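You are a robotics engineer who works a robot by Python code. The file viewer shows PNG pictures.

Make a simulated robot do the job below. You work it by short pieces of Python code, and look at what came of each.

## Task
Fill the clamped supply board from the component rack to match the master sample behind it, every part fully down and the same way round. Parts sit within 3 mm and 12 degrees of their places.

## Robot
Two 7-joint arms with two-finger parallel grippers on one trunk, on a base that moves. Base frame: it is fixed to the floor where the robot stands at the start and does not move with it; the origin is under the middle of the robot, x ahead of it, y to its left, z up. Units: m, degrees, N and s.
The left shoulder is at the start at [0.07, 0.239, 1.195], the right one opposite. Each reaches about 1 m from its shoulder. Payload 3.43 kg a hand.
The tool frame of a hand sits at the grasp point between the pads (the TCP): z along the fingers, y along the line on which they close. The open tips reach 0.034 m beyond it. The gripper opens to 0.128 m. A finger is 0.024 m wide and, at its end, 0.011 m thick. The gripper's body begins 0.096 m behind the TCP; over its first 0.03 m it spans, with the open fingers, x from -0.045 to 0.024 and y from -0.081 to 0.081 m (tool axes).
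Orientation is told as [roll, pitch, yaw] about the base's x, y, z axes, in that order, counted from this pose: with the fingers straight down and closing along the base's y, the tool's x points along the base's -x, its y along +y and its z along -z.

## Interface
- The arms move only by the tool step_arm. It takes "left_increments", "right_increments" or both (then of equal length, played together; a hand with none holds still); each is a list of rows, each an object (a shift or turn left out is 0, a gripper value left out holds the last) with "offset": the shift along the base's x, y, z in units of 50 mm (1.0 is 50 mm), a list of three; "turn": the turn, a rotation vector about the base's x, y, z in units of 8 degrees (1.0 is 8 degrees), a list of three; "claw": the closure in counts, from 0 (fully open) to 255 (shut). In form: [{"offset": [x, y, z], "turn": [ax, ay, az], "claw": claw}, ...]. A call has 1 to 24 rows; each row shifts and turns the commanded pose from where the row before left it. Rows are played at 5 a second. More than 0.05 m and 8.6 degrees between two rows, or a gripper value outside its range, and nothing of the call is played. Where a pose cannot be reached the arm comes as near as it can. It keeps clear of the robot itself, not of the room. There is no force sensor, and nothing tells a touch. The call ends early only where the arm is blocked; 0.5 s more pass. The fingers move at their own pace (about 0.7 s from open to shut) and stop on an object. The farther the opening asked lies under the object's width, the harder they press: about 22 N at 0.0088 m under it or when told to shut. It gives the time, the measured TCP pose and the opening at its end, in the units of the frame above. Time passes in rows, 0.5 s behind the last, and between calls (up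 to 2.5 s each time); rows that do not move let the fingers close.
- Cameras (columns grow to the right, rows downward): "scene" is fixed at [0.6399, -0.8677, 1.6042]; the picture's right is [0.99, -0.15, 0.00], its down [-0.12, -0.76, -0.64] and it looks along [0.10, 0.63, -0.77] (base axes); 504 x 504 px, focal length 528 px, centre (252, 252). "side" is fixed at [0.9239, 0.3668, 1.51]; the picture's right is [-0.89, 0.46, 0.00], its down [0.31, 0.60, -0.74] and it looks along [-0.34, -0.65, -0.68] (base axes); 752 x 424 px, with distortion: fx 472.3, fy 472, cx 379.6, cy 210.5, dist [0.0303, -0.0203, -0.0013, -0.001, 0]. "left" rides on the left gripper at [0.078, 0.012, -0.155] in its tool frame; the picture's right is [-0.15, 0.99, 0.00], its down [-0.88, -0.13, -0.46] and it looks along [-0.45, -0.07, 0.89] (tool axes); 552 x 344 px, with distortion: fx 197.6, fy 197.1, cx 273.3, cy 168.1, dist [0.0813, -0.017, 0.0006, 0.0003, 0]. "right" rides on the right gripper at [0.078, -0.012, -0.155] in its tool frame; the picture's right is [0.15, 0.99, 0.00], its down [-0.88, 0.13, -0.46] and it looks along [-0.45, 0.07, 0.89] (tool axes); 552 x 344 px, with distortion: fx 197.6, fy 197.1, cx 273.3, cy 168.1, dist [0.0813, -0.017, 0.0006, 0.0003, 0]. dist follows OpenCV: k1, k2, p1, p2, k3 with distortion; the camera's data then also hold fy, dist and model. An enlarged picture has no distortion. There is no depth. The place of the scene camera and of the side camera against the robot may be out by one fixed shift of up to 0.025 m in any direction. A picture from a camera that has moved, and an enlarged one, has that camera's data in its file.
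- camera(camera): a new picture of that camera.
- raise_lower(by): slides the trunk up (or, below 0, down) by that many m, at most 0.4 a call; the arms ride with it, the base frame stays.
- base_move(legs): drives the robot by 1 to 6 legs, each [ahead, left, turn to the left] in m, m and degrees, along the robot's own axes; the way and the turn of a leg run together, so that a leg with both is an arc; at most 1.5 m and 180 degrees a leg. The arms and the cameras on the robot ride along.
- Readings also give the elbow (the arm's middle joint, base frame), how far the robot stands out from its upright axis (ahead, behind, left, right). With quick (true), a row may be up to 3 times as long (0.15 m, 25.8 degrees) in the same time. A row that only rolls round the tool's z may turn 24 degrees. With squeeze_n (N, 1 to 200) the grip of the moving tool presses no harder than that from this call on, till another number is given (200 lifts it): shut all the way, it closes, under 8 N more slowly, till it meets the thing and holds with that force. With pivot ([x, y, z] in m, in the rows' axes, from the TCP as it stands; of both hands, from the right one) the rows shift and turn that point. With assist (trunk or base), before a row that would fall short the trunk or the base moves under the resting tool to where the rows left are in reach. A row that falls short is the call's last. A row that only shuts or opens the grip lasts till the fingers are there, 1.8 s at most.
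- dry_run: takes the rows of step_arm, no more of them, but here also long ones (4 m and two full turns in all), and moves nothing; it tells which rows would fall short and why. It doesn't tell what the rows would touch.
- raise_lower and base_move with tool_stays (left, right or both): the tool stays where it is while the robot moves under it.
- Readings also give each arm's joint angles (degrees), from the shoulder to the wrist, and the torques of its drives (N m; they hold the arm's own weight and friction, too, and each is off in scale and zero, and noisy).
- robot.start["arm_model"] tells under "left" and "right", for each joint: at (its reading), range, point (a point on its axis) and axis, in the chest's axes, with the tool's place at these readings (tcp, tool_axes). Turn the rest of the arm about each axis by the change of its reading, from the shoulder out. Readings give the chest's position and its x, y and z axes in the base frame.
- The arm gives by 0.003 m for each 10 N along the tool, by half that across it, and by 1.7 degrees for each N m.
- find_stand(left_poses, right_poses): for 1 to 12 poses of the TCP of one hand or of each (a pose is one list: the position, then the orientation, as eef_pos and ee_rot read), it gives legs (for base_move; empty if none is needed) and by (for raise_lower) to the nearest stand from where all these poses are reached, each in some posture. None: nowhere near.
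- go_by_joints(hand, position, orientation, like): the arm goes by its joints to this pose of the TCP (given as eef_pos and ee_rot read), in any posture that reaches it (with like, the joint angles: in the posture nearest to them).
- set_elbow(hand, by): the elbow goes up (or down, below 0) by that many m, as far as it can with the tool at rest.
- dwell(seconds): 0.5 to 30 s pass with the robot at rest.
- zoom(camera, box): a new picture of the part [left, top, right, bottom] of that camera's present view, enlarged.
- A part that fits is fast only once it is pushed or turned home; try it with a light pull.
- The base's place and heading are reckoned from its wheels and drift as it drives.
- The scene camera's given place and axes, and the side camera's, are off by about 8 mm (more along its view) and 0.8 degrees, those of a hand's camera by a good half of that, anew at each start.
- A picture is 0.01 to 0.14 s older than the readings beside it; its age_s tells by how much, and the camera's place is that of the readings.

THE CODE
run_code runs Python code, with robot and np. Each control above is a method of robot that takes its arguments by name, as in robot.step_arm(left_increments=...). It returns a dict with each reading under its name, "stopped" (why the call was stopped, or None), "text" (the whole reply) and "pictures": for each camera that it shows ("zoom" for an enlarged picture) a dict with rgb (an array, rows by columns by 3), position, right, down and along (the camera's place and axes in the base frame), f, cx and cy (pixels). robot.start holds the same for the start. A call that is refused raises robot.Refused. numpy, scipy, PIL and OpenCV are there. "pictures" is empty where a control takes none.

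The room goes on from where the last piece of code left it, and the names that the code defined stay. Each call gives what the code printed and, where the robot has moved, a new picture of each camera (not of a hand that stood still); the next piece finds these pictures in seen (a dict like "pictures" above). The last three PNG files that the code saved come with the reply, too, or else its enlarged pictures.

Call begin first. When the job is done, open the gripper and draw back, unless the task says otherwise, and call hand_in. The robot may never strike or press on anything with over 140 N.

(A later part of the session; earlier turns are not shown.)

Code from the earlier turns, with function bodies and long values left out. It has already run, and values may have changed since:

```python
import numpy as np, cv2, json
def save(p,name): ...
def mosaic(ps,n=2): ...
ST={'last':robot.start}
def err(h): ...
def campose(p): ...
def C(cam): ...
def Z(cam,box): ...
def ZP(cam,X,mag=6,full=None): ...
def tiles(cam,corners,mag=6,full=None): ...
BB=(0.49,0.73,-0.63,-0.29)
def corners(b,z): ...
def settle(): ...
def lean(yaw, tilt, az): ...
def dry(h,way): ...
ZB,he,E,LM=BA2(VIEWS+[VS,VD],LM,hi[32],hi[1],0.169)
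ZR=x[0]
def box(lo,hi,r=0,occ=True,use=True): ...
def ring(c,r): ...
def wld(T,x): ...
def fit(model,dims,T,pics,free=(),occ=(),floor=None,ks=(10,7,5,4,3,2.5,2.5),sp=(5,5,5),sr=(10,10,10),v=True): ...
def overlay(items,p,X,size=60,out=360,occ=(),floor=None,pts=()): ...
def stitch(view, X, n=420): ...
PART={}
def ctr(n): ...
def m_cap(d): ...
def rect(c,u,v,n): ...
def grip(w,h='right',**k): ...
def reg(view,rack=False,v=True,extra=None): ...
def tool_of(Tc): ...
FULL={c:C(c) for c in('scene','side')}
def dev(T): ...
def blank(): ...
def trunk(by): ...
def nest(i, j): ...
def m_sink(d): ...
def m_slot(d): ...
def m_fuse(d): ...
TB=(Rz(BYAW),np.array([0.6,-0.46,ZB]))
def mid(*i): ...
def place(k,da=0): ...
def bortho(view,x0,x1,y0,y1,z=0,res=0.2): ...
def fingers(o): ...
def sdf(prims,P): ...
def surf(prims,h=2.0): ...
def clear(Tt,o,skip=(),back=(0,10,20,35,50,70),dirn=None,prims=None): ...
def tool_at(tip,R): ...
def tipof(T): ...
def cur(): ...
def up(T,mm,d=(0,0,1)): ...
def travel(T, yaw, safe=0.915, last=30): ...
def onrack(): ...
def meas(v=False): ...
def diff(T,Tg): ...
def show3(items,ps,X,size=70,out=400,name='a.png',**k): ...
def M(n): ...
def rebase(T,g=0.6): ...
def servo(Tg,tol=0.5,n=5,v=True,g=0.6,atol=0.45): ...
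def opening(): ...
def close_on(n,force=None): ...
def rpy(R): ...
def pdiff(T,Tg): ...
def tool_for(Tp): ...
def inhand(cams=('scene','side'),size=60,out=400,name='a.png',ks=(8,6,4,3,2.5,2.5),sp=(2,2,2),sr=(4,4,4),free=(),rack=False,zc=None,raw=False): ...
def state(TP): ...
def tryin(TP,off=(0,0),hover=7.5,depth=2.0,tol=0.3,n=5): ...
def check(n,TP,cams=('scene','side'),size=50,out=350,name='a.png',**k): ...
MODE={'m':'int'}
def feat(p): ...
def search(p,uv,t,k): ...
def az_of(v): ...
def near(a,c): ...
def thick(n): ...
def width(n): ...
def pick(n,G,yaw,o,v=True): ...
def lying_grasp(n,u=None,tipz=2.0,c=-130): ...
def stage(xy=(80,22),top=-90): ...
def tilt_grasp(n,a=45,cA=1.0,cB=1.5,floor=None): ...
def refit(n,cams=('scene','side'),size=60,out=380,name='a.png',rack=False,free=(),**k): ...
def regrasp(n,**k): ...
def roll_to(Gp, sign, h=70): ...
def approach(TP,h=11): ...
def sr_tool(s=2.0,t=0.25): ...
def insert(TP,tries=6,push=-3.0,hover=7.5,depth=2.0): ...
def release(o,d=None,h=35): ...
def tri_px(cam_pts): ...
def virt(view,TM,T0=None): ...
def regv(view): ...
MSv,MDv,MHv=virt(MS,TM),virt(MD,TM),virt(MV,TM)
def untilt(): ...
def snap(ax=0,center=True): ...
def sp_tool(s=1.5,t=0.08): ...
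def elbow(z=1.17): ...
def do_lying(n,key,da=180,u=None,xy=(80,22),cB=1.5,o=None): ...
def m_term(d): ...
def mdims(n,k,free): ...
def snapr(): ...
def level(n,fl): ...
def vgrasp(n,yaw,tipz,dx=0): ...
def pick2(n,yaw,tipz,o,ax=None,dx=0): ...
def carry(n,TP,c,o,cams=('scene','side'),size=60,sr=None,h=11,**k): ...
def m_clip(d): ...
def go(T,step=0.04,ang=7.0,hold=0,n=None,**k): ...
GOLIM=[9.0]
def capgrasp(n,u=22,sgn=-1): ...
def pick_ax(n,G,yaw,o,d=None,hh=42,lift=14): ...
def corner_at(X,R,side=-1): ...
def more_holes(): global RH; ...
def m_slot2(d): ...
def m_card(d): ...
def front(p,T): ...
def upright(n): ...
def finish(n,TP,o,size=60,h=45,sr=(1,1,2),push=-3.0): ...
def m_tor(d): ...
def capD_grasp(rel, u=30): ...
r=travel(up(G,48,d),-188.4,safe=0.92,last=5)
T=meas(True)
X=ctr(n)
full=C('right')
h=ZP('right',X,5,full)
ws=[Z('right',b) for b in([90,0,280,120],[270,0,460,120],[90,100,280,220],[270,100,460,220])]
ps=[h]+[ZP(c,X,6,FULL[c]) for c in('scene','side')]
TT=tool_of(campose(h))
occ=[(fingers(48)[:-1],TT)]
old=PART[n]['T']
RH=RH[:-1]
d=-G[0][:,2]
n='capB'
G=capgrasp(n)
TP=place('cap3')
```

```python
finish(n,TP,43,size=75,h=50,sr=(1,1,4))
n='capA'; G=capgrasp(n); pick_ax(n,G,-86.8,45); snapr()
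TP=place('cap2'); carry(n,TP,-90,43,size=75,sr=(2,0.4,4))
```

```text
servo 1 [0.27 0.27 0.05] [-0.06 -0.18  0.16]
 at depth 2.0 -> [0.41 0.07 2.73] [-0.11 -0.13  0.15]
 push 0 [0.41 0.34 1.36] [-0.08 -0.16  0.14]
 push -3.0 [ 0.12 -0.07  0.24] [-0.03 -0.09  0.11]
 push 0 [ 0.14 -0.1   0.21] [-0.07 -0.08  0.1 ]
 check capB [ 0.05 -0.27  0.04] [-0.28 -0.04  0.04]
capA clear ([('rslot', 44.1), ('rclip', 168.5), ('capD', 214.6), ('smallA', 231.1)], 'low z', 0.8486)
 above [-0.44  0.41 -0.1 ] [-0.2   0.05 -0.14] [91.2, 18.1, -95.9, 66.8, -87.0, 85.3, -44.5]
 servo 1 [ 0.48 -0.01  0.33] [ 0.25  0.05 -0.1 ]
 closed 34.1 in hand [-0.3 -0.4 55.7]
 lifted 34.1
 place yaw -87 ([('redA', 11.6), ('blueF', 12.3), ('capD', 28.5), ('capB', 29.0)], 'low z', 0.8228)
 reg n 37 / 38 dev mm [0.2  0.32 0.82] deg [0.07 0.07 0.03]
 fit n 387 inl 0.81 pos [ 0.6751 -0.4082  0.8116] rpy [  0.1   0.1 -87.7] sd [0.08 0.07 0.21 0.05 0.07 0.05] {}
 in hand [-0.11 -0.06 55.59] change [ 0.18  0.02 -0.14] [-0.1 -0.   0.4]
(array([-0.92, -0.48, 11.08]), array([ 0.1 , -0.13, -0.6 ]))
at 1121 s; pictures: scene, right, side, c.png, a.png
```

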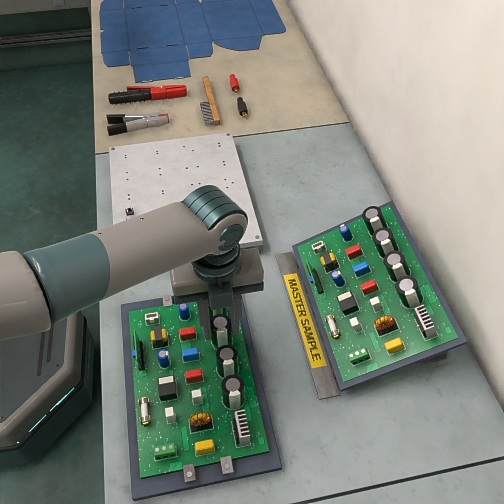

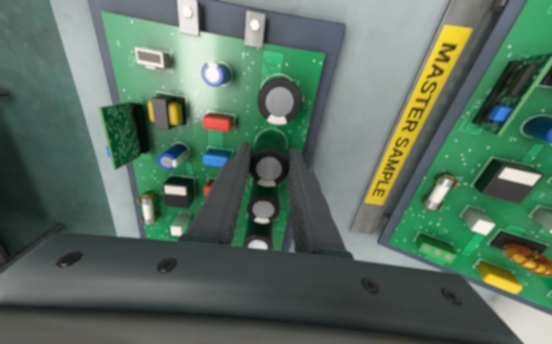

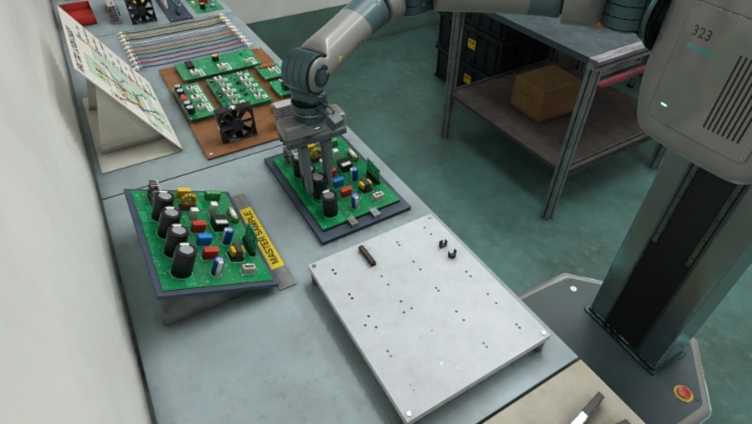

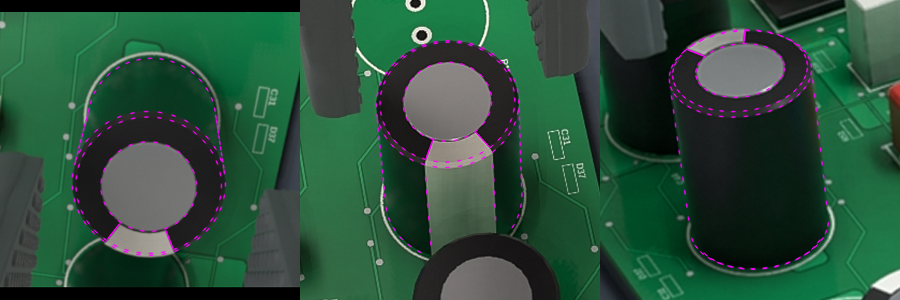

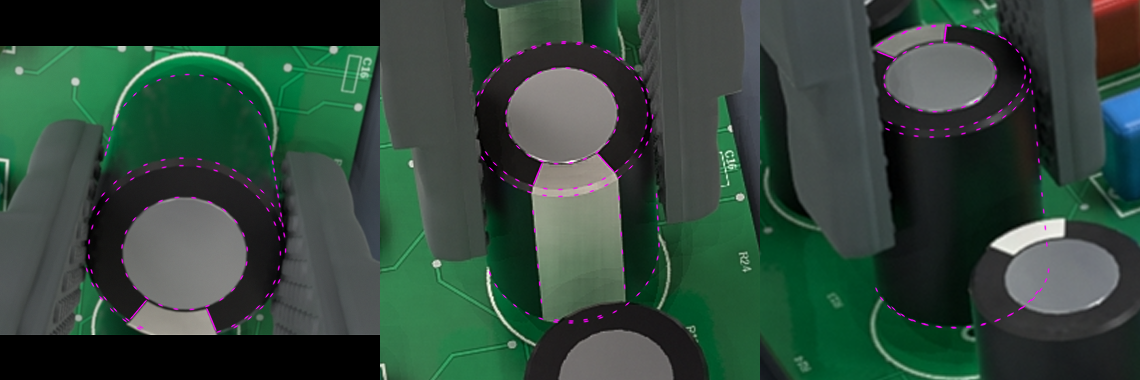

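```python
finish(n,TP,43,size=75,h=50,sr=(1,1,4))
go(up(cur(),30)); grip(0.128)
FV=[]
for tip,R,yw in(([0.62,-0.50,0.955],lean(-87,15,-87),-87),([0.60,-0.46,0.96],lean(-177,10,180),-177),([0.61,-0.46,0.95],lean(-87,0,0),-87),([0.62,-0.46,0.95],lean(0,12,180),0)):
    go(tool_at(tip,R)); ST['yaw']=yw; settle(); v=tiles('right',corners(BB,ZB+0.02),mag=5); reg(v); FV.append(v)
go(tool_at([0.52,-0.50,1.0],lean(-45,0,0))); go(tool_at([0.40,-0.52,1.02],lean(-90,0,0))); ST['yaw']=-90; settle()
FS=tiles('scene',np.r_[corners(BB,ZB),corners(BB,ZB+0.05)],mag=6,full=FULL['scene']); FD=tiles('side',np.r_[corners(BB,ZB),corners(BB,ZB+0.05)],mag=6,full=FULL['side'])
FINAL={'cap1':'capD','cap2':'capA','cap3':'capB','cap4':'capC','sink':'sink','small1':'smallA','red1':'redA','blue':'blueF','red2':'redB','white1':'whiteL','toroid':'toroid','yellow':'yellow','header':'header','trafo':'trafo','small2':'smallB','relay':'relay','white2':'whiteS','term':'term','fuse':'fuse','card':'card'}
def target(k):
    T=place(k); return (T[0],T[1]+[0,0,0.0099]) if k=='fuse' else T
items={k:(M(n),target(k)) for k,n in FINAL.items()}; extra=[(M('bclip'),PART['bclip']['T']),(M('bslot'),PART['bslot']['T'])]
RES={}
for k,n in FINAL.items():
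    X=wld(target(k),[0,0,PART[n]['d']['h']/2]); oc=[v for j,v in items.items() if j!=k and np.linalg.norm(v[1][1]-X)<0.13]+extra
    ps=[q for q in(stitch(v,X) for v in FV+[FS,FD]) if q is not None]
    T0=PART[n]['T'] if k=='card' else target(k); sr=(2,.05,2) if k=='fuse' else (1.5,1.5,3)
    T,_=fit(PART[n]['m'],PART[n]['d'],T0,ps,occ=oc+[(fingers(128)[:-1],tool_of(campose(v[0]))) for v in FV[:0]],floor=ZB,ks=(7,5,4,3,2.5,2.5),sp=(1.5,1.5,2),sr=sr,v=False)
    pm=[q for q in(stitch(v,X) for v in(MSv,MDv,MHv)) if q is not None]
    Tm,_=fit(PART[n]['m'],PART[n]['d'],target(k),pm,occ=oc,floor=ZB,ks=(5,4,3,2.5),sp=(1,1,1),sr=(.3,.05,1),v=False)
    RES[k]=T; e,a=pdiff(T,target(k)); print('%-7s'%k,'mine mm',e,'deg',a,'| master z',pdiff(Tm,target(k))[0][2])
X=wld(TB,[20,-3,10]); a=stitch(FV[1],X,1150); save(a['rgb'][170:980],'a.png')
```

```text
servo 4 [-0.68  0.25  0.5 ] [-0.01 -0.03 -0.1 ]
 at depth 2.0 -> [0.38 0.4  2.37] [-0.03  0.04 -0.1 ]
 push 0 [0.13 0.38 0.25] [ 0.04  0.02 -0.11]
 push -3.0 [0.03 0.05 0.27] [-0.01 -0.06 -0.14]
 push 0 [0.04 0.04 0.28] [-0.02 -0.07 -0.13]
 check capA [ 0.18 -0.42  0.04] [-0.45 -0.17 -0.17]
 reg n 152 / 152 dev mm [0.42 0.55 0.67] deg [0.03 0.02 0.15]
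 reg n 207 / 207 dev mm [ 0.81 -0.64 -0.03] deg [ 0.02 -0.05 -0.07]
 reg n 233 / 234 dev mm [-0.21  0.73  0.3 ] deg [ 0.05 -0.04 -0.01]
 reg n 171 / 173 dev mm [-1.03  0.63 -0.05] deg [-0.03  0.01  0.05]
cap1    mine mm [-0.18 -0.55  0.07] deg [-0.61  0.15  0.07] | master z -0.2
cap2    mine mm [-0.17 -0.49  0.1 ] deg [-0.54  0.14  0.1 ] | master z -0.08
cap3    mine mm [-0.45  0.03 -0.01] deg [0.04 0.49 0.41] | master z -0.07
cap4    mine mm [-0.21  0.34 -0.1 ] deg [0.35 0.21 0.17] | master z -0.12
sink    mine mm [-0.28 -0.23  0.07] deg [-0.07  0.19  0.01] | master z 0.05
small1  mine mm [-0.52 -0.01  0.01] deg [-0.55  0.39 -0.84] | master z 0.04
red1    mine mm [-0.88 -1.05  1.29] deg [-3.28  3.27  2.01] | master z 0.86
blue    mine mm [-0.78 -0.73  1.11] deg [-2.61  1.35  0.07] | master z 0.78
red2    mine mm [0.21 0.08 0.55] deg [-0.04 -0.32  0.41] | master z 0.55
white1  mine mm [0.36 0.69 0.21] deg [ 1.21 -0.75  0.12] | master z 0.21
toroid  mine mm [ 0.22  0.26 -0.52] deg [0.01 0.2  0.38] | master z -0.18
yellow  mine mm [-0.1   0.83  0.71] deg [ 2.47 -0.16  0.38] | master z 0.53
header  mine mm [0.04 0.42 0.22] deg [ 0.83 -0.03 -0.19] | master z -0.05
trafo   mine mm [-0.23 -0.25  0.02] deg [-0.23  0.09 -0.81] | master z 0.0
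small2  mine mm [ 0.43 -0.07 -0.04] deg [-0.31 -1.13 -1.99] | master z 0.12
relay   mine mm [0.24 0.46 0.06] deg [ 0.59 -0.89 -0.09] | master z 0.04
white2  mine mm [ 0.45  0.24 -0.02] deg [ 1.15 -1.74  0.84] | master z 0.21
term    mine mm [ 0.3  -0.98  0.5 ] deg [-5.4   0.02 -0.3 ] | master z -0.03
fuse    mine mm [ 0.04 -0.5   0.39] deg [-1.28  0.06 -0.03] | master z 0.01
card    mine mm [-0.54 -0.59  0.21] deg [-1.05 -2.43  0.05] | master z -0.2
at 1153 s; pictures: scene, right, side, c.png, a.png
```

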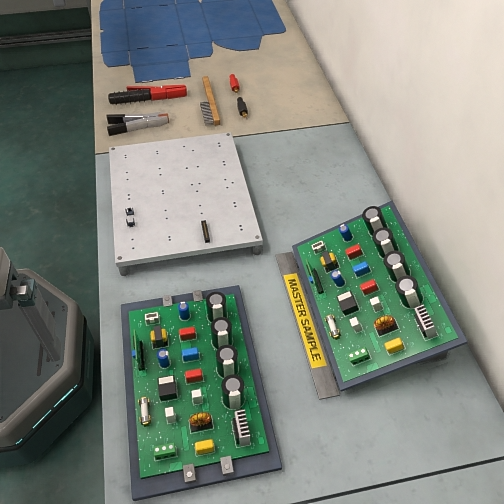

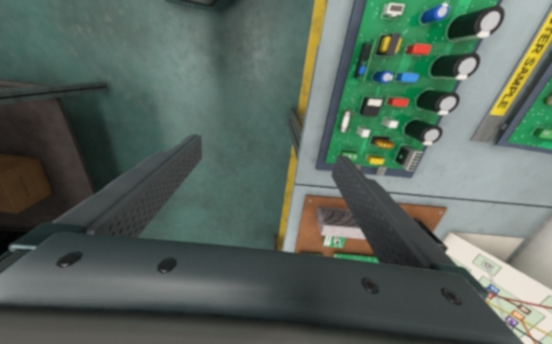

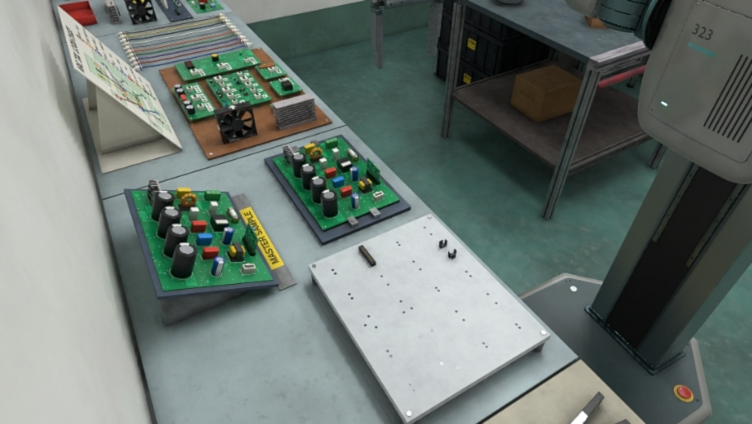

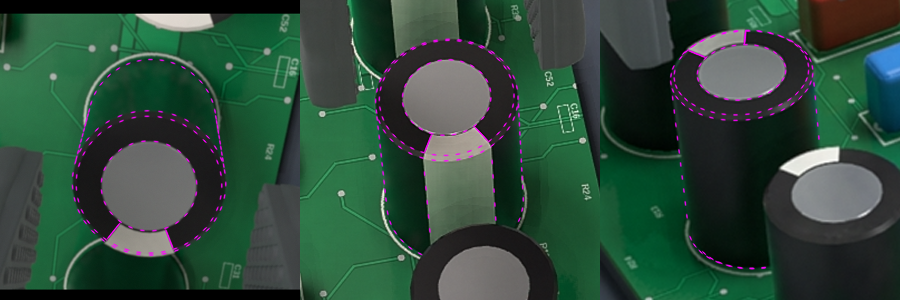

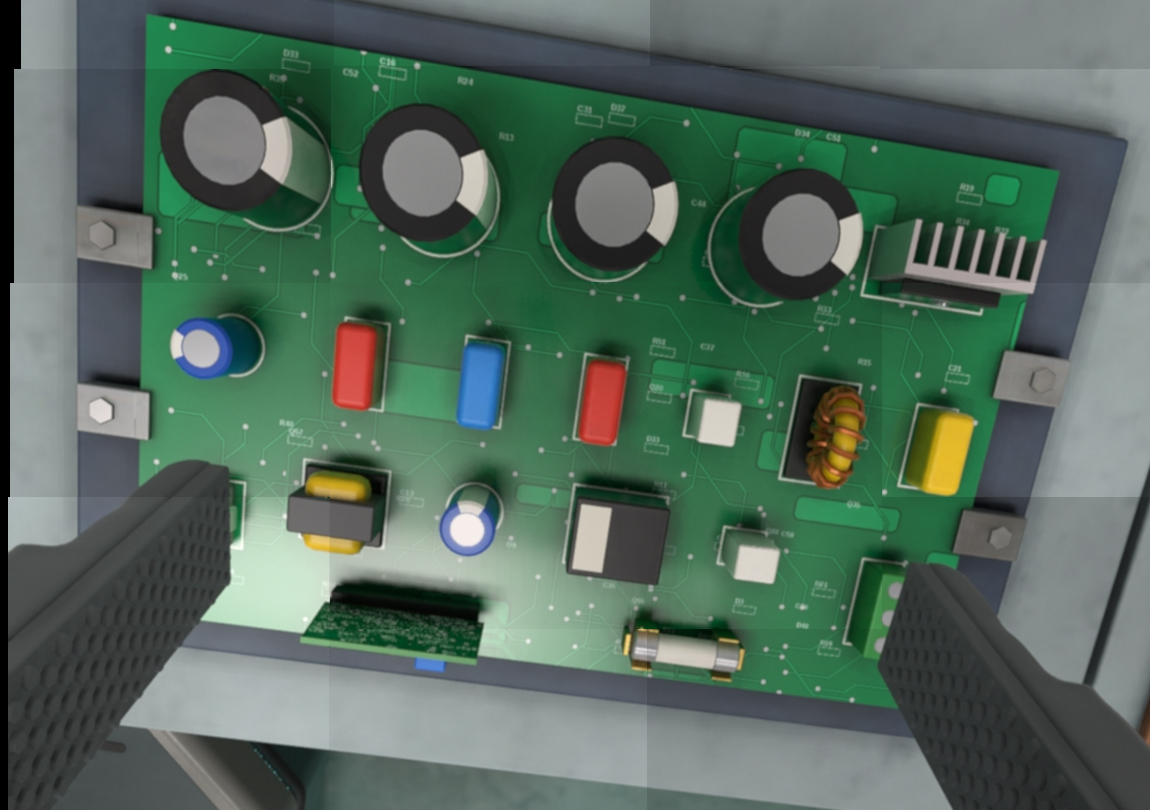

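```python
r=settle(); print(r['right_eef_pos'],r['right_ee_rot'],err('right'))
go(tool_at([0.52,-0.52,0.97],lean(-50,0,0))); elbow(); grip(0.09)
Rl=lean(2.86,28,182.86); LOW={}
for k,yb in(('term',-121.5),('fuse',-53.5),('red1',50)):
    T1=tool_at(wld(TB,[-85,yb,75]),Rl); print(k,clear(T1,90,back=(0,)))
    if k=='term': go(tool_at(wld(TB,[-75,-100,110]),lean(0,10,180)))
    go(T1); ST['yaw']=0; settle(); full=C('right')
    ks_={'term':('term','yellow'),'fuse':('fuse','red2'),'red1':('red1','blue','card')}[k]
    zs_=[ZP('right',wld(target(j),[0,0,8]),6,full) for j in ks_]; w=ZP('right',wld(TB,[-20,yb,0]),2.2,full); reg(zs_+[w])
    for j,p in zip(ks_,zs_): LOW[j]=p
ims=[]
for j in('term','yellow','fuse','red1','blue','red2'):
    oc=[v for i,v in items.items() if i!=j]; X=wld(target(j),[0,0,0 if j=='fuse' else 10])
    ims.append(cv2.rotate(overlay([items[j]],LOW[j],X,52,440,occ=oc,floor=ZB),cv2.ROTATE_180))
save(mosaic(ims,3),'a.png')
```

```text
[0.3992, -0.5201, 1.0538] [0.2, -0.1, -90.0] (array([-0.8, -0.1,  0.3]), array([-0.1   , -0.2   ,  0.0002]))
 elbow [0.207, -0.647, 1.1745] [78.4, 75.2, -67.5, 103.5, -90.3, 101.1, -102.4] [-0.3 -1.4  1. ]
term ([('bclip', 61.2), ('fuse', 63.3), ('whiteS', 72.7), ('term', 75.3)], 'low z', 0.8699)
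 reg: too few marks 0
fuse ([('card', 41.3), ('term', 65.4), ('bclip', 66.9), ('fuse', 68.6)], 'low z', 0.8699)
 reg: too few marks 0
red1 ([('card', 40.3), ('bclip', 67.9), ('smallB', 69.1), ('bslot', 69.7)], 'low z', 0.8699)
 reg: too few marks 0
at 1165 s; pictures: scene, right, side, a.png
```

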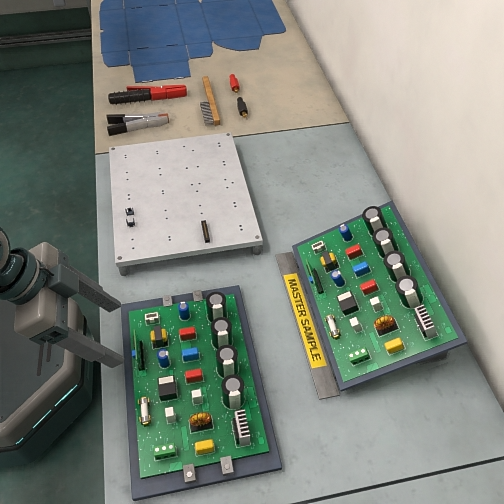

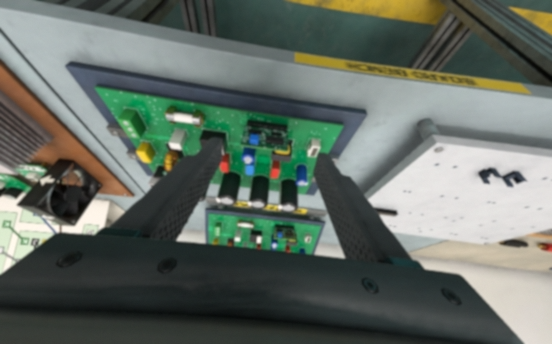

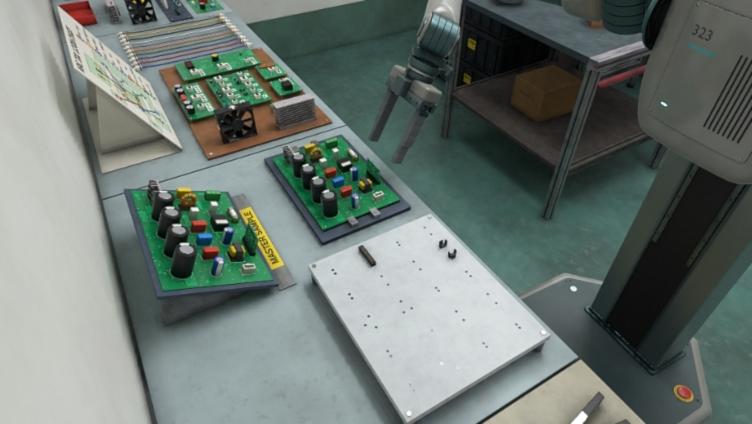

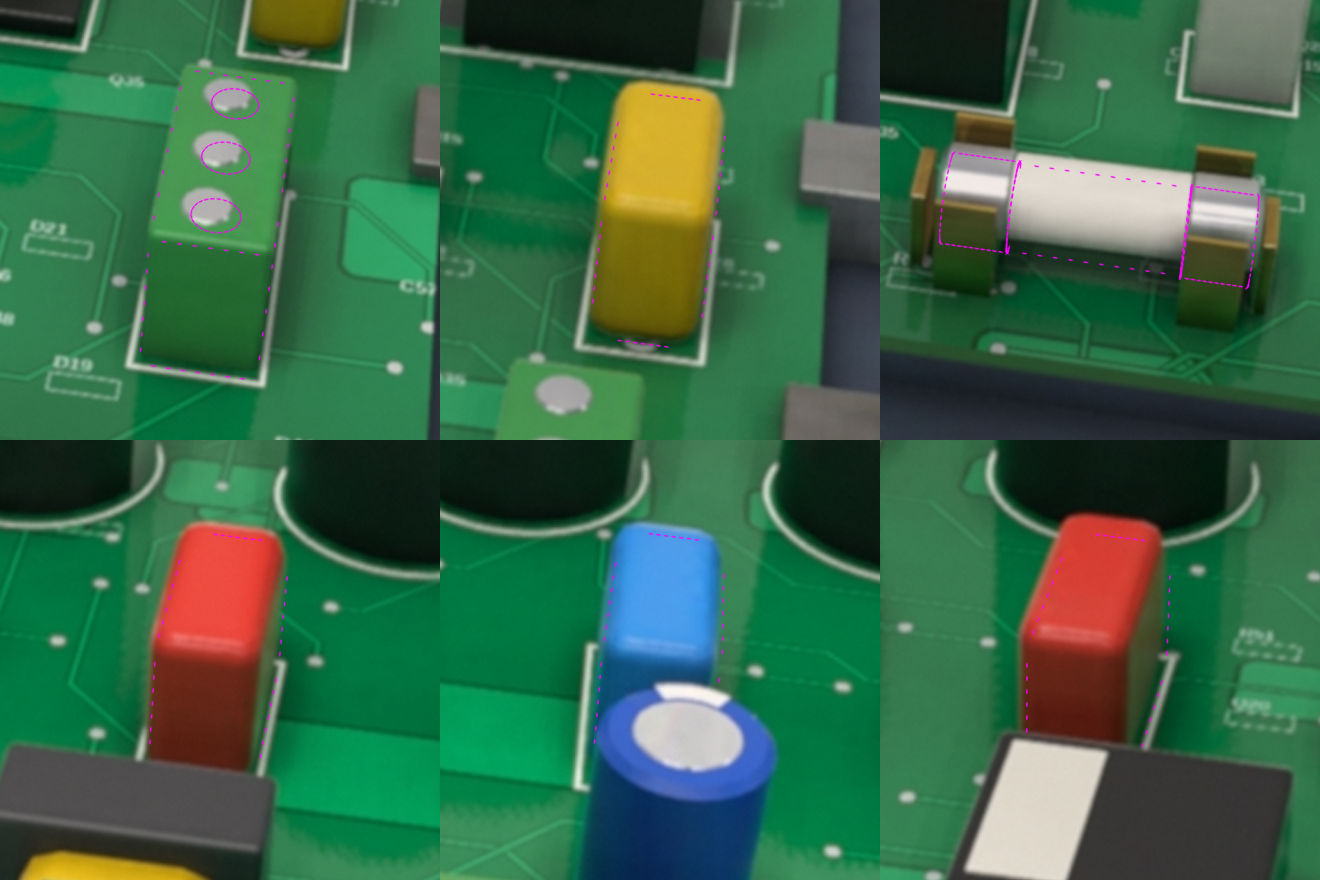

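```python
FITS=RES; RES=0.0002
def lowviews(spec):
    out={}
    for yb,ks_ in spec:
        go(tool_at(wld(TB,[-85,yb,75]),Rl)); settle(); full=C('right')
        zs_=[ZP('right',wld(target(j),[0,0,8 if j!='fuse' else 0]),6,full) for j in ks_]; w=ZP('right',wld(TB,[-20,yb,0]),2.2,full); reg(zs_+[w])
        for j,p in zip(ks_,zs_): out[j]=p
    return out
LOW=lowviews(((50,('red1','blue','card')),(-53.5,('fuse','red2','toroid')),(-121.5,('term','yellow'))))
ims=[]
for j in('term','yellow','fuse','red1','blue','red2'):
    n=FINAL[j]; oc=[v for i,v in items.items() if i!=j]+extra; X=wld(target(j),[0,0,0 if j=='fuse' else 10])
    ps=[LOW[j]]+[q for q in(stitch(v,X) for v in(FS,FD,FV[2])) if q is not None]
    for mode in('int','chr') if j in('yellow','red1','blue','red2') else ('int',):
        MODE['m']=mode; T,_=fit(PART[n]['m'],PART[n]['d'],target(j),ps,occ=oc,floor=ZB,ks=(6,4,3,2.5,2.5),sp=(1,1,2),sr=(2,.05,2) if j=='fuse' else (2,1,2),v=False); print(j,mode,*pdiff(T,target(j)))
    MODE['m']='int'
    ims.append(cv2.rotate(overlay([items[j]],LOW[j],X,52,440,occ=oc[:-2],floor=ZB),cv2.ROTATE_180))
save(mosaic(ims,3),'a.png')
```

```text
reg n 90 / 91 dev mm [-0.21 -0.42 -0.2 ] deg [ 0.01  0.05 -0.08]
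 reg n 92 / 92 dev mm [-1.05  1.28 -0.38] deg [-0.03  0.09  0.07]
 reg n 59 / 59 dev mm [-0.07  0.59 -0.83] deg [ 0.01  0.01 -0.06]
term int [ 0.32 -0.98  0.53] [-5.37 -0.05 -0.35]
yellow int [ 0.19 -0.16  1.02] [-0.56 -0.76 -0.27]
yellow chr [ 0.08 -0.12  0.45] [-1.45  0.14  0.36]
fuse int [ 0.08 -0.52  0.52] [-1.24  0.06  0.08]
red1 int [ 0.18 -0.29  1.03] [-1.1   0.39 -0.41]
red1 chr [ 0.19 -0.46  0.96] [-1.39 -0.09 -0.08]
blue int [-0.18  0.6   1.  ] [ 1.89 -0.53  0.  ]
blue chr [-0.55  0.34  0.84] [0.93 0.6  0.39]
red2 int [0.49 0.26 1.05] [-0.25 -0.45 -1.95]
red2 chr [0.25 0.08 0.71] [-0.27 -0.27 -0.45]
at 1169 s; pictures: scene, right, side, a.png
```

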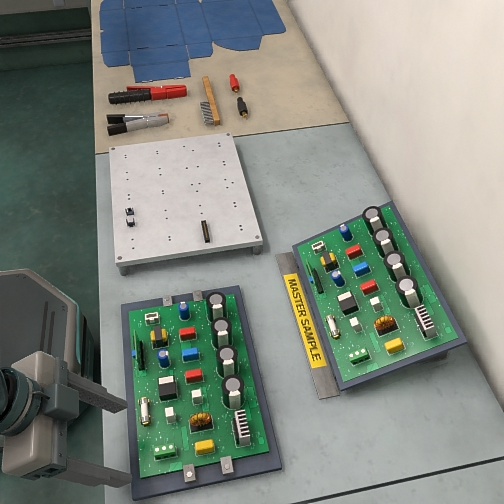

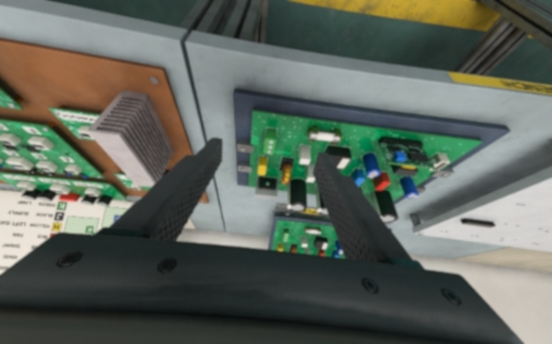

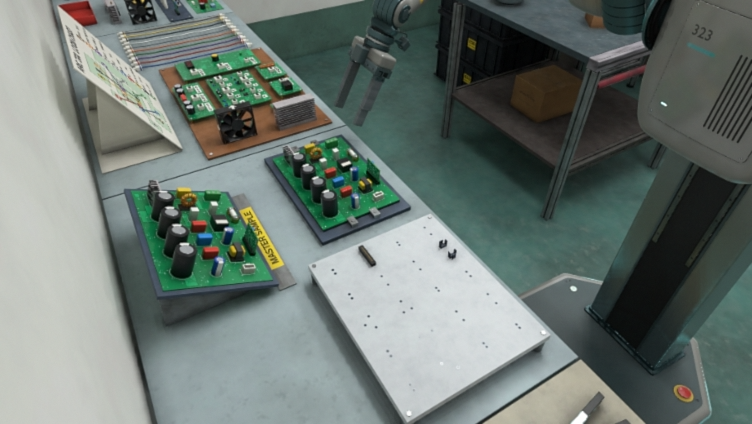

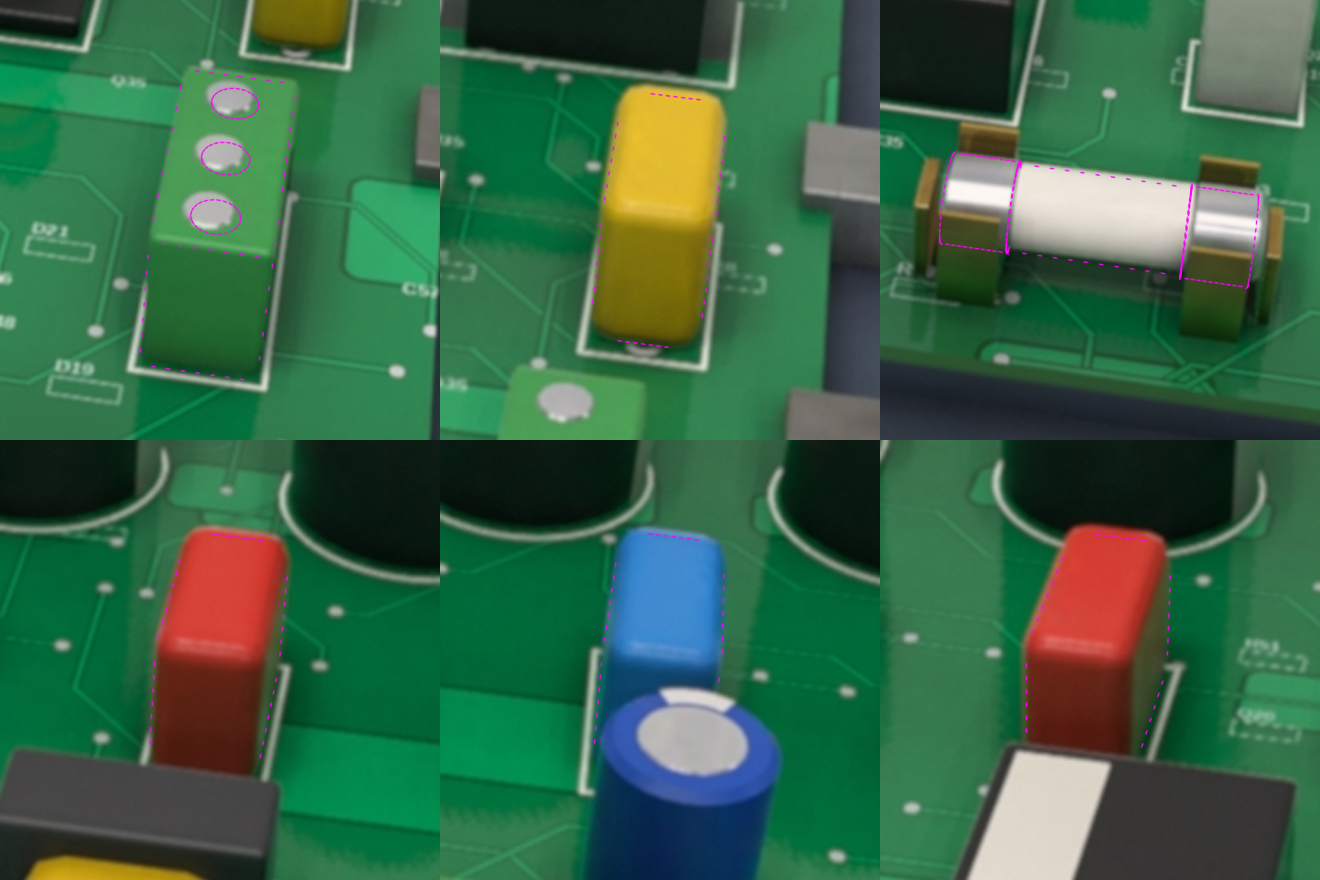

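```python
go(tool_at(wld(TB,[-55,-115,100]),lean(-20,0,0))); ST['yaw']=-20; grip(0.024)
n='term'; TP=place('term'); PART[n]['T']=TP; PART['fuse']['T']=target('fuse')
G=vgrasp(n,-177.14,8); print(clear(G,24,[n]))
travel(G,-177.14,safe=0.90,last=24); rebase(meas(),0.85); go(up(G,18),step=0.003,hold=2); rebase(meas(),0.6); go(up(G,3),step=0.004,hold=2); rebase(meas(),0.5); go(G,step=0.002,hold=2); servo(G,tol=0.4,n=4)
close_on(n)
for dz in(-1.5,-4,-0.5):
    go(up(G,dz),step=0.001,hold=2); print(dz,*diff(meas(),G))
release(24,h=40); go(up(cur(),40)); grip(0.0)
# press the fuse a little toward its right end, with the closed fingers' corner
Gf=corner_at(wld(TB,[-59.5+2.5,-53.5-5,15.2]),lean(-87.14,45,-87.14)); print(clear(Gf,0,['fuse'],back=(0,2,5,10,20)),clear(up(Gf,-1),0,['fuse'],back=(0,)))
```

```text
([('whiteS', 22.0), ('bclip', 25.0), ('fuse', 27.7), ('toroid', 29.6)], 'low z', 0.8086)
 servo 0 [-0.22  0.24 -0.18] [-0.08 -0.01 -0.18]
 closed 13.2 in hand [ 0.3  0.1 41.2]
-1.5 [ 0.27 -0.01 -0.16] [-0.15  0.07 -0.16]
-4 [ 0.24  0.01 -0.19] [-0.18  0.04 -0.18]
-0.5 [-0.49  0.08  0.38] [-0.1  -0.03 -0.17]
([('bclip', 4.2), ('relay', 15.5), ('whiteS', 18.6), ('term', 35.2)], 'low z', 0.8158) ([('bclip', 3.6), ('relay', 15.0), ('whiteS', 18.6), ('term', 34.5)], 'low z', 0.8148)
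at 1191 s; pictures: scene, right, side, 3213_zoom.png, 3216_zoom.png, 3219_zoom.png
```

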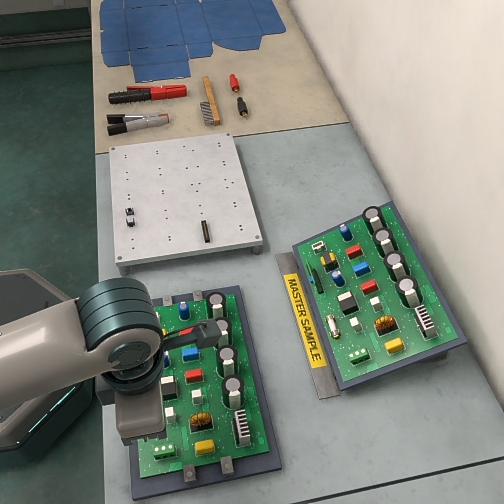

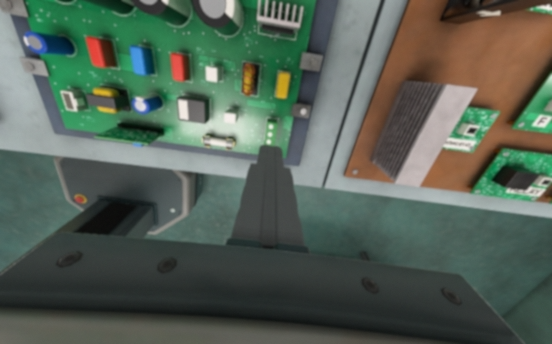

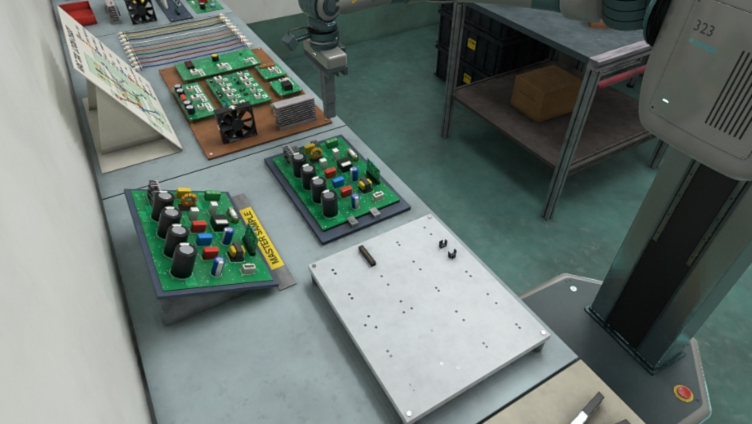

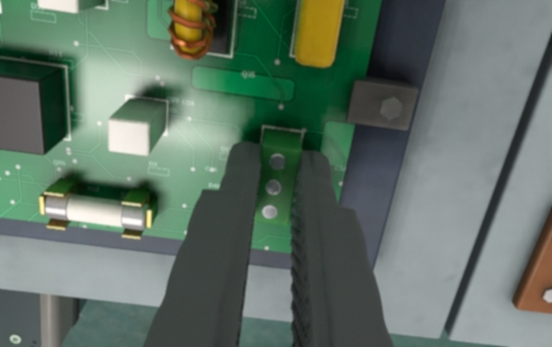

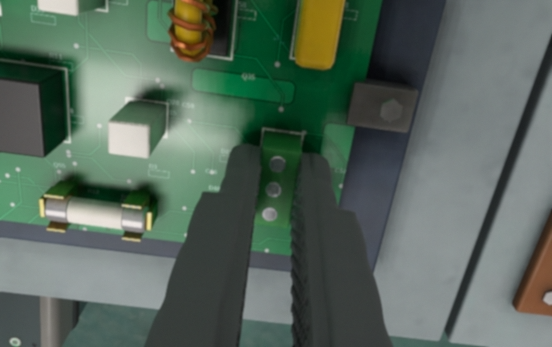

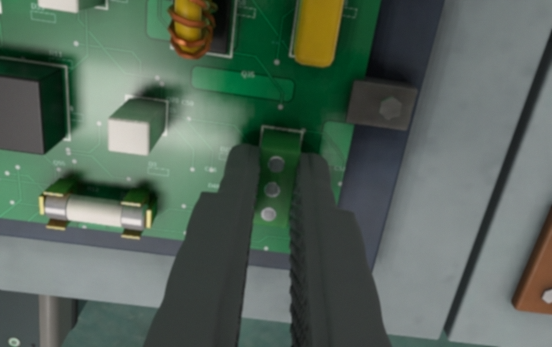

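```python
print(dry('right',[(up(Gf,70)[1],lean(-87,0,0)),(up(Gf,70)[1],Gf[0]),(Gf[1],Gf[0])]))
go(tool_at(wld(TB,[-50,-70,100]),lean(-87,0,0))); ST['yaw']=-87
travel(Gf,-87,safe=0.895,last=14); rebase(meas(),0.85); go(up(Gf,6),step=0.003,hold=2); rebase(meas(),0.6); go(up(Gf,2),step=0.002,hold=2); servo(up(Gf,2),tol=0.6,n=3)
GOLIM[0]=12
for dz in(-0.5,-2.5,-5,-6.5):
    go(up(Gf,dz),step=0.001,hold=2); e,a=diff(meas(),Gf); print(dz,e,a)
go(up(Gf,4),step=0.002,hold=1); GOLIM[0]=9; go(up(Gf,60),step=0.012); untilt(); elbow()
go(tool_at(wld(TB,[-70,-60,115]),lean(-30,5,180))); grip(0.09); go(tool_at(wld(TB,[-80,-55,100]),lean(2.86,18,182.86))); ST['yaw']=0
LOW=lowviews(((-53.5,('fuse',)),(-121.5,('term',))))
ims=[]
for j in('term','fuse'):
    n=FINAL[j]; oc=[v for i,v in items.items() if i!=j]+extra; X=wld(target(j),[0,0,0 if j=='fuse' else 10])
    ps=[LOW[j]]+[ZP(c,X,6,FULL[c]) for c in('scene','side')]
    T,_=fit(PART[n]['m'],PART[n]['d'],target(j),ps,occ=oc,floor=ZB,ks=(6,4,3,2.5,2.5),sp=(1,1,2),sr=(2,.05,2) if j=='fuse' else (2,1,2),v=False); print(j,*pdiff(T,target(j)))
    ims+=[overlay([items[j]],p,X,52,400,occ=oc[:-2],floor=ZB) for p in ps]
save(mosaic(ims,3),'a.png')
```

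```text
every row is in reach
 servo 2 [ 0.01 -0.06  0.38] [ 0.05 -0.06 -0.13]
-0.5 [ 0.21 -0.19  0.3 ] [ 0.05 -0.07 -0.11]
-2.5 [ 0.25 -0.29  0.09] [ 0.23 -0.05 -0.08]
-5 [ 0.19 -0.44 -0.58] [ 0.29 -0.11 -0.08]
-6.5 [ 0.23 -0.47 -0.73] [ 0.42 -0.15 -0.09]
 reg n 55 / 55 dev mm [ 0.02  0.02 -0.29] deg [ 0.    0.06 -0.01]
 reg n 46 / 46 dev mm [ 0.5  -1.1  -0.37] deg [0.04 0.08 0.  ]
term [-0.36 -0.59  0.52] [-5.24 -0.07 -0.38]
fuse [ 0.11 -0.54  0.01] [ 0.39 -0.02  0.05]
at 1219 s; pictures: scene, right, side, a.png
```

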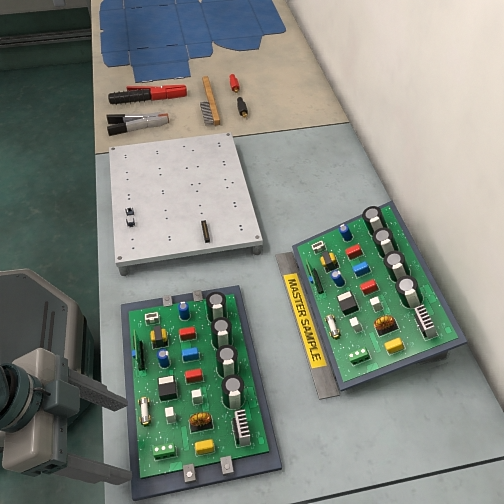

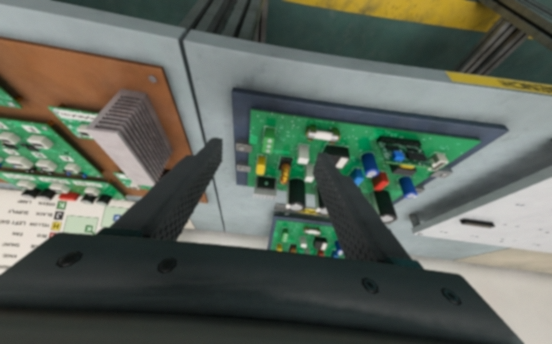

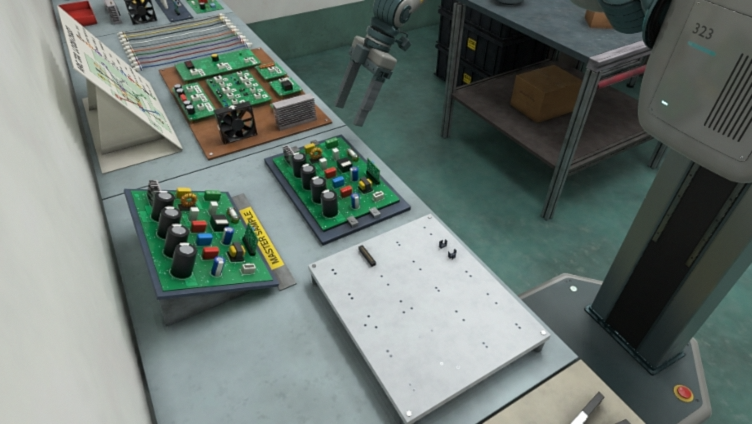

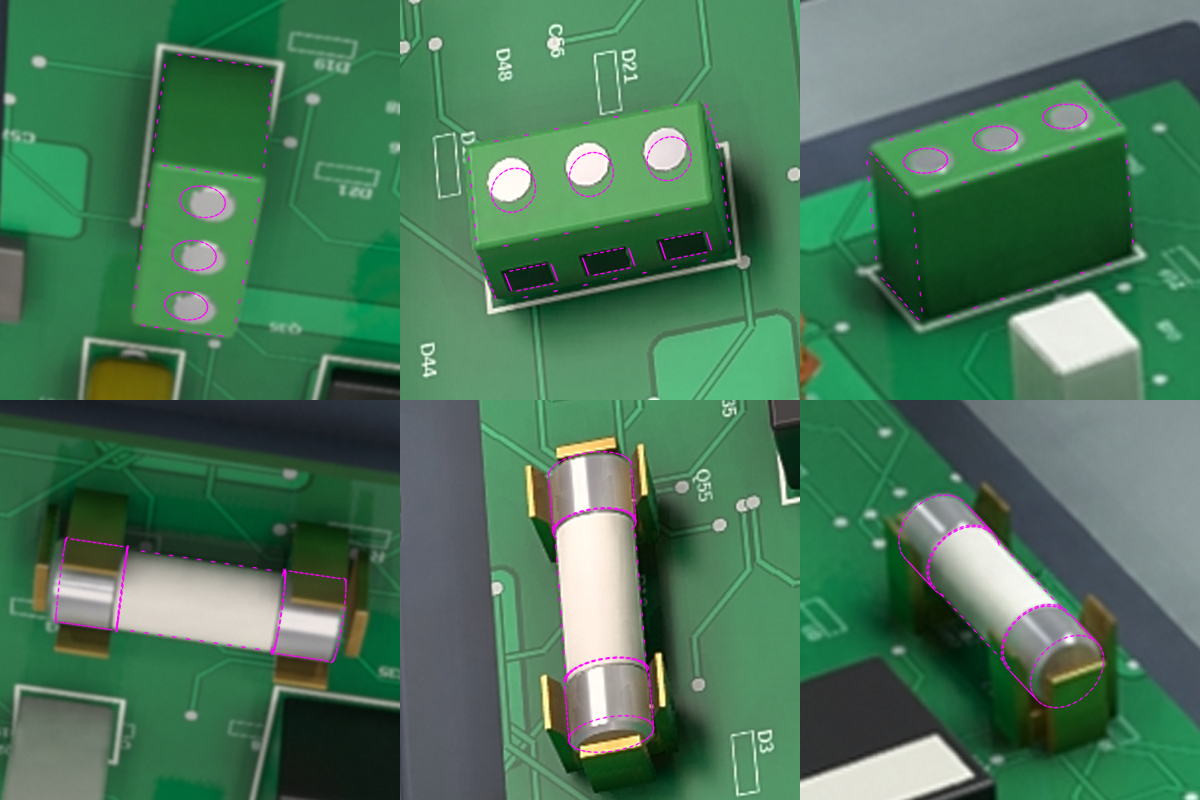

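```python
def m_tbody(d):
    out=[box([-d['a']/2,-d['b']/2,0],[d['a']/2,d['b']/2,d['h']])]
    for i in(-1,0,1): out+=rect([i*d['s'],d['b']/2+0.1,d['ez']],[d['ew']/2,0,0],[0,0,d['eh']/2],[0,1,0])
    return out
def m_tscrew(d): return [ring([i*d['s'],0,d['sz']],d['sr']) for i in(-1,0,1)]
d=dict(PART['term']['d'],a=29.8); X=wld(target('term'),[0,0,10]); oc=[v for i,v in items.items() if i!='term']
mine=[LOW['term']]+[ZP(c,X,6,FULL[c]) for c in('scene','side')]; mast=[q for q in(stitch(v,X) for v in(MSv,MDv,MHv)) if q is not None]
for nm,ps in(('mine',mine),('master',mast)):
    T,_=fit(m_tbody,d,target('term'),ps,occ=oc,floor=ZB,ks=(4,3,2.5,2.5),sp=(1,1,1),sr=(3,2,2),v=False)
    T2,_=fit(m_tscrew,d,(target('term')[0],target('term')[1]+[0,0.0007,0.0003]),ps,occ=oc,floor=ZB,ks=(5,4,3,2.5),sp=(2,2,2),sr=(.01,.01,.01),v=False)
    print(nm,'body',*pdiff(T,target('term')),'screw heads',pdiff(T2,target('term'))[0])
go(tool_at(wld(TB,[-80,-100,120]),lean(-10,10,180))); grip(0.128); go(tool_at([0.47,-0.52,1.0],lean(-50,0,0))); go(tool_at([0.38,-0.50,1.03],lean(-90,0,0))); ST['yaw']=-90
robot.dwell(seconds=5); r=settle(); print(r['right_eef_pos'],r['right_opening'],r['left_eef_pos'],r['left_opening'])
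FS=tiles('scene',np.r_[corners(BB,ZB),corners(BB,ZB+0.05)],mag=6,full=FULL['scene']); FD=tiles('side',np.r_[corners(BB,ZB),corners(BB,ZB+0.05)],mag=6,full=FULL['side'])
for k,n in FINAL.items():
    if k=='term': continue
    X=wld(target(k),[0,0,PART[n]['d']['h']/2]); oc=[v for j,v in items.items() if j!=k and np.linalg.norm(v[1][1]-X)<0.13]+extra
    ps=[q for q in(stitch(v,X) for v in(FS,FD)) if q is not None]
    T,_=fit(PART[n]['m'],PART[n]['d'],FITS[k] if k=='card' else target(k),ps,occ=oc,floor=ZB,ks=(5,4,3,2.5),sp=(1,1,1),sr=(1,.05,1) if k=='fuse' else (.7,.7,2),v=False); print('%-7s'%k,*pdiff(T,target(k)))
save(mosaic([Z('scene',[95,280,305,490]),Z('scene',[275,190,475,390])]),'a.png')
```

```text
mine body [-0.33  0.09 -0.  ] [-0.26 -0.55 -0.51] screw heads [-0.28  1.2   0.65]
master body [-0.12  0.18 -0.05] [0.15 0.3  0.08] screw heads [0.02 1.07 0.62]
[0.3824, -0.5016, 1.0633] 0.1276 [0.4189, 0.4017, 1.0808] 0.128
cap1    [-0.   -0.16  0.1 ] [-0.14 -0.07  0.08]
cap2    [ 0.18 -0.15  0.11] [-0.15 -0.25 -0.09]
cap3    [ 0.09 -0.07  0.08] [-0.02 -0.13  0.15]
cap4    [ 0.05 -0.04 -0.  ] [-0.04 -0.08 -0.13]
sink    [ 0.04 -0.16  0.01] [ 0.03 -0.35  0.02]
small1  [-0.3   0.38  0.03] [ 0.14 -0.03 -0.21]
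red1    [0.18 0.08 0.72] [-0.13  0.18 -0.05]
blue    [-0.4  -0.19  0.55] [-0.02 -0.3  -0.8 ]
red2    [0.28 0.14 0.56] [-0.38  0.28  0.5 ]
white1  [ 0.01 -0.62 -0.29] [-0.33 -0.36  1.15]
toroid  [ 0.52 -0.08  0.36] [ 0.18 -0.14 -0.13]
yellow  [-0.17  0.05  0.54] [-0.3   0.16  0.28]
header  [0.01 0.46 0.19] [-0.2  -0.12  0.11]
trafo   [-0.27 -0.21  0.06] [-0.05 -0.21 -0.83]
small2  [-0.05  0.06  0.03] [-0.1  -0.23 -1.53]
relay   [0.26 0.37 0.18] [ 0.25 -0.31  0.06]
white2  [-0.01 -0.65  0.22] [-0.49 -0.6   0.55]
fuse    [-0.02 -0.56 -0.04] [ 0.34 -0.02  0.22]
card    [-0.44 -0.41  0.02] [-0.79 -2.65  0.24]
at 1231 s; pictures: scene, right, side, a.png
```

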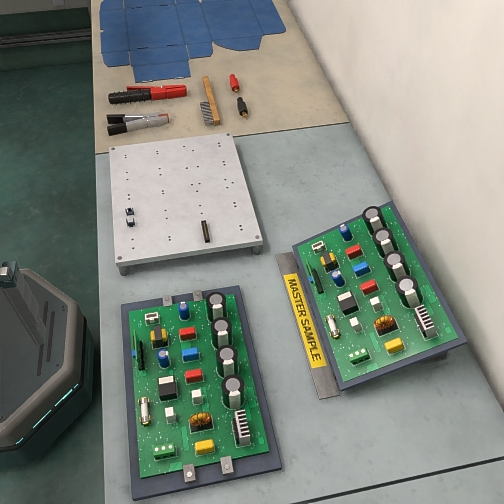

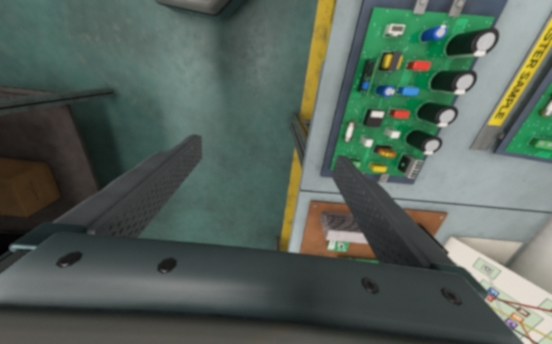

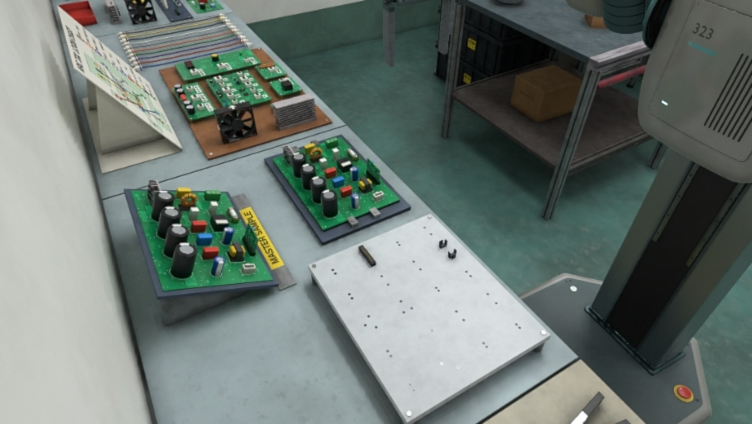

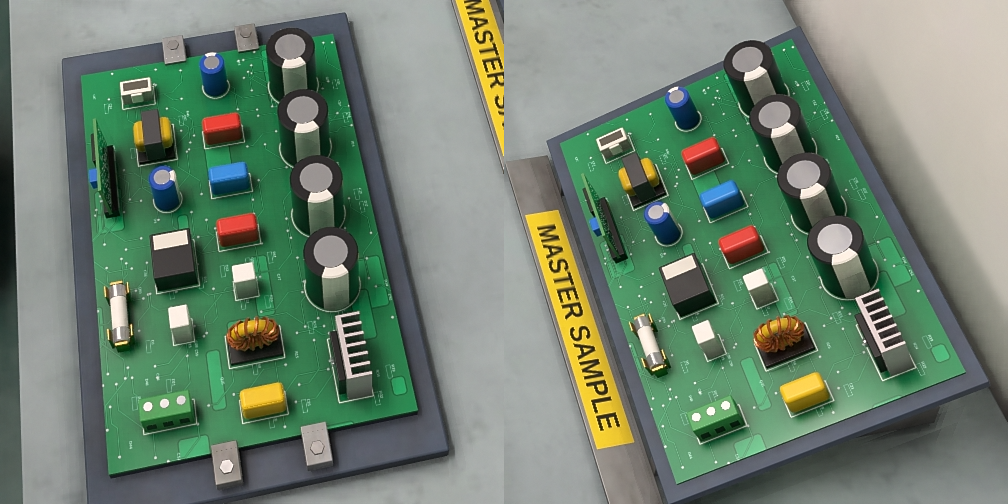

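Request:
hand_in()

```text
Handed in.
```

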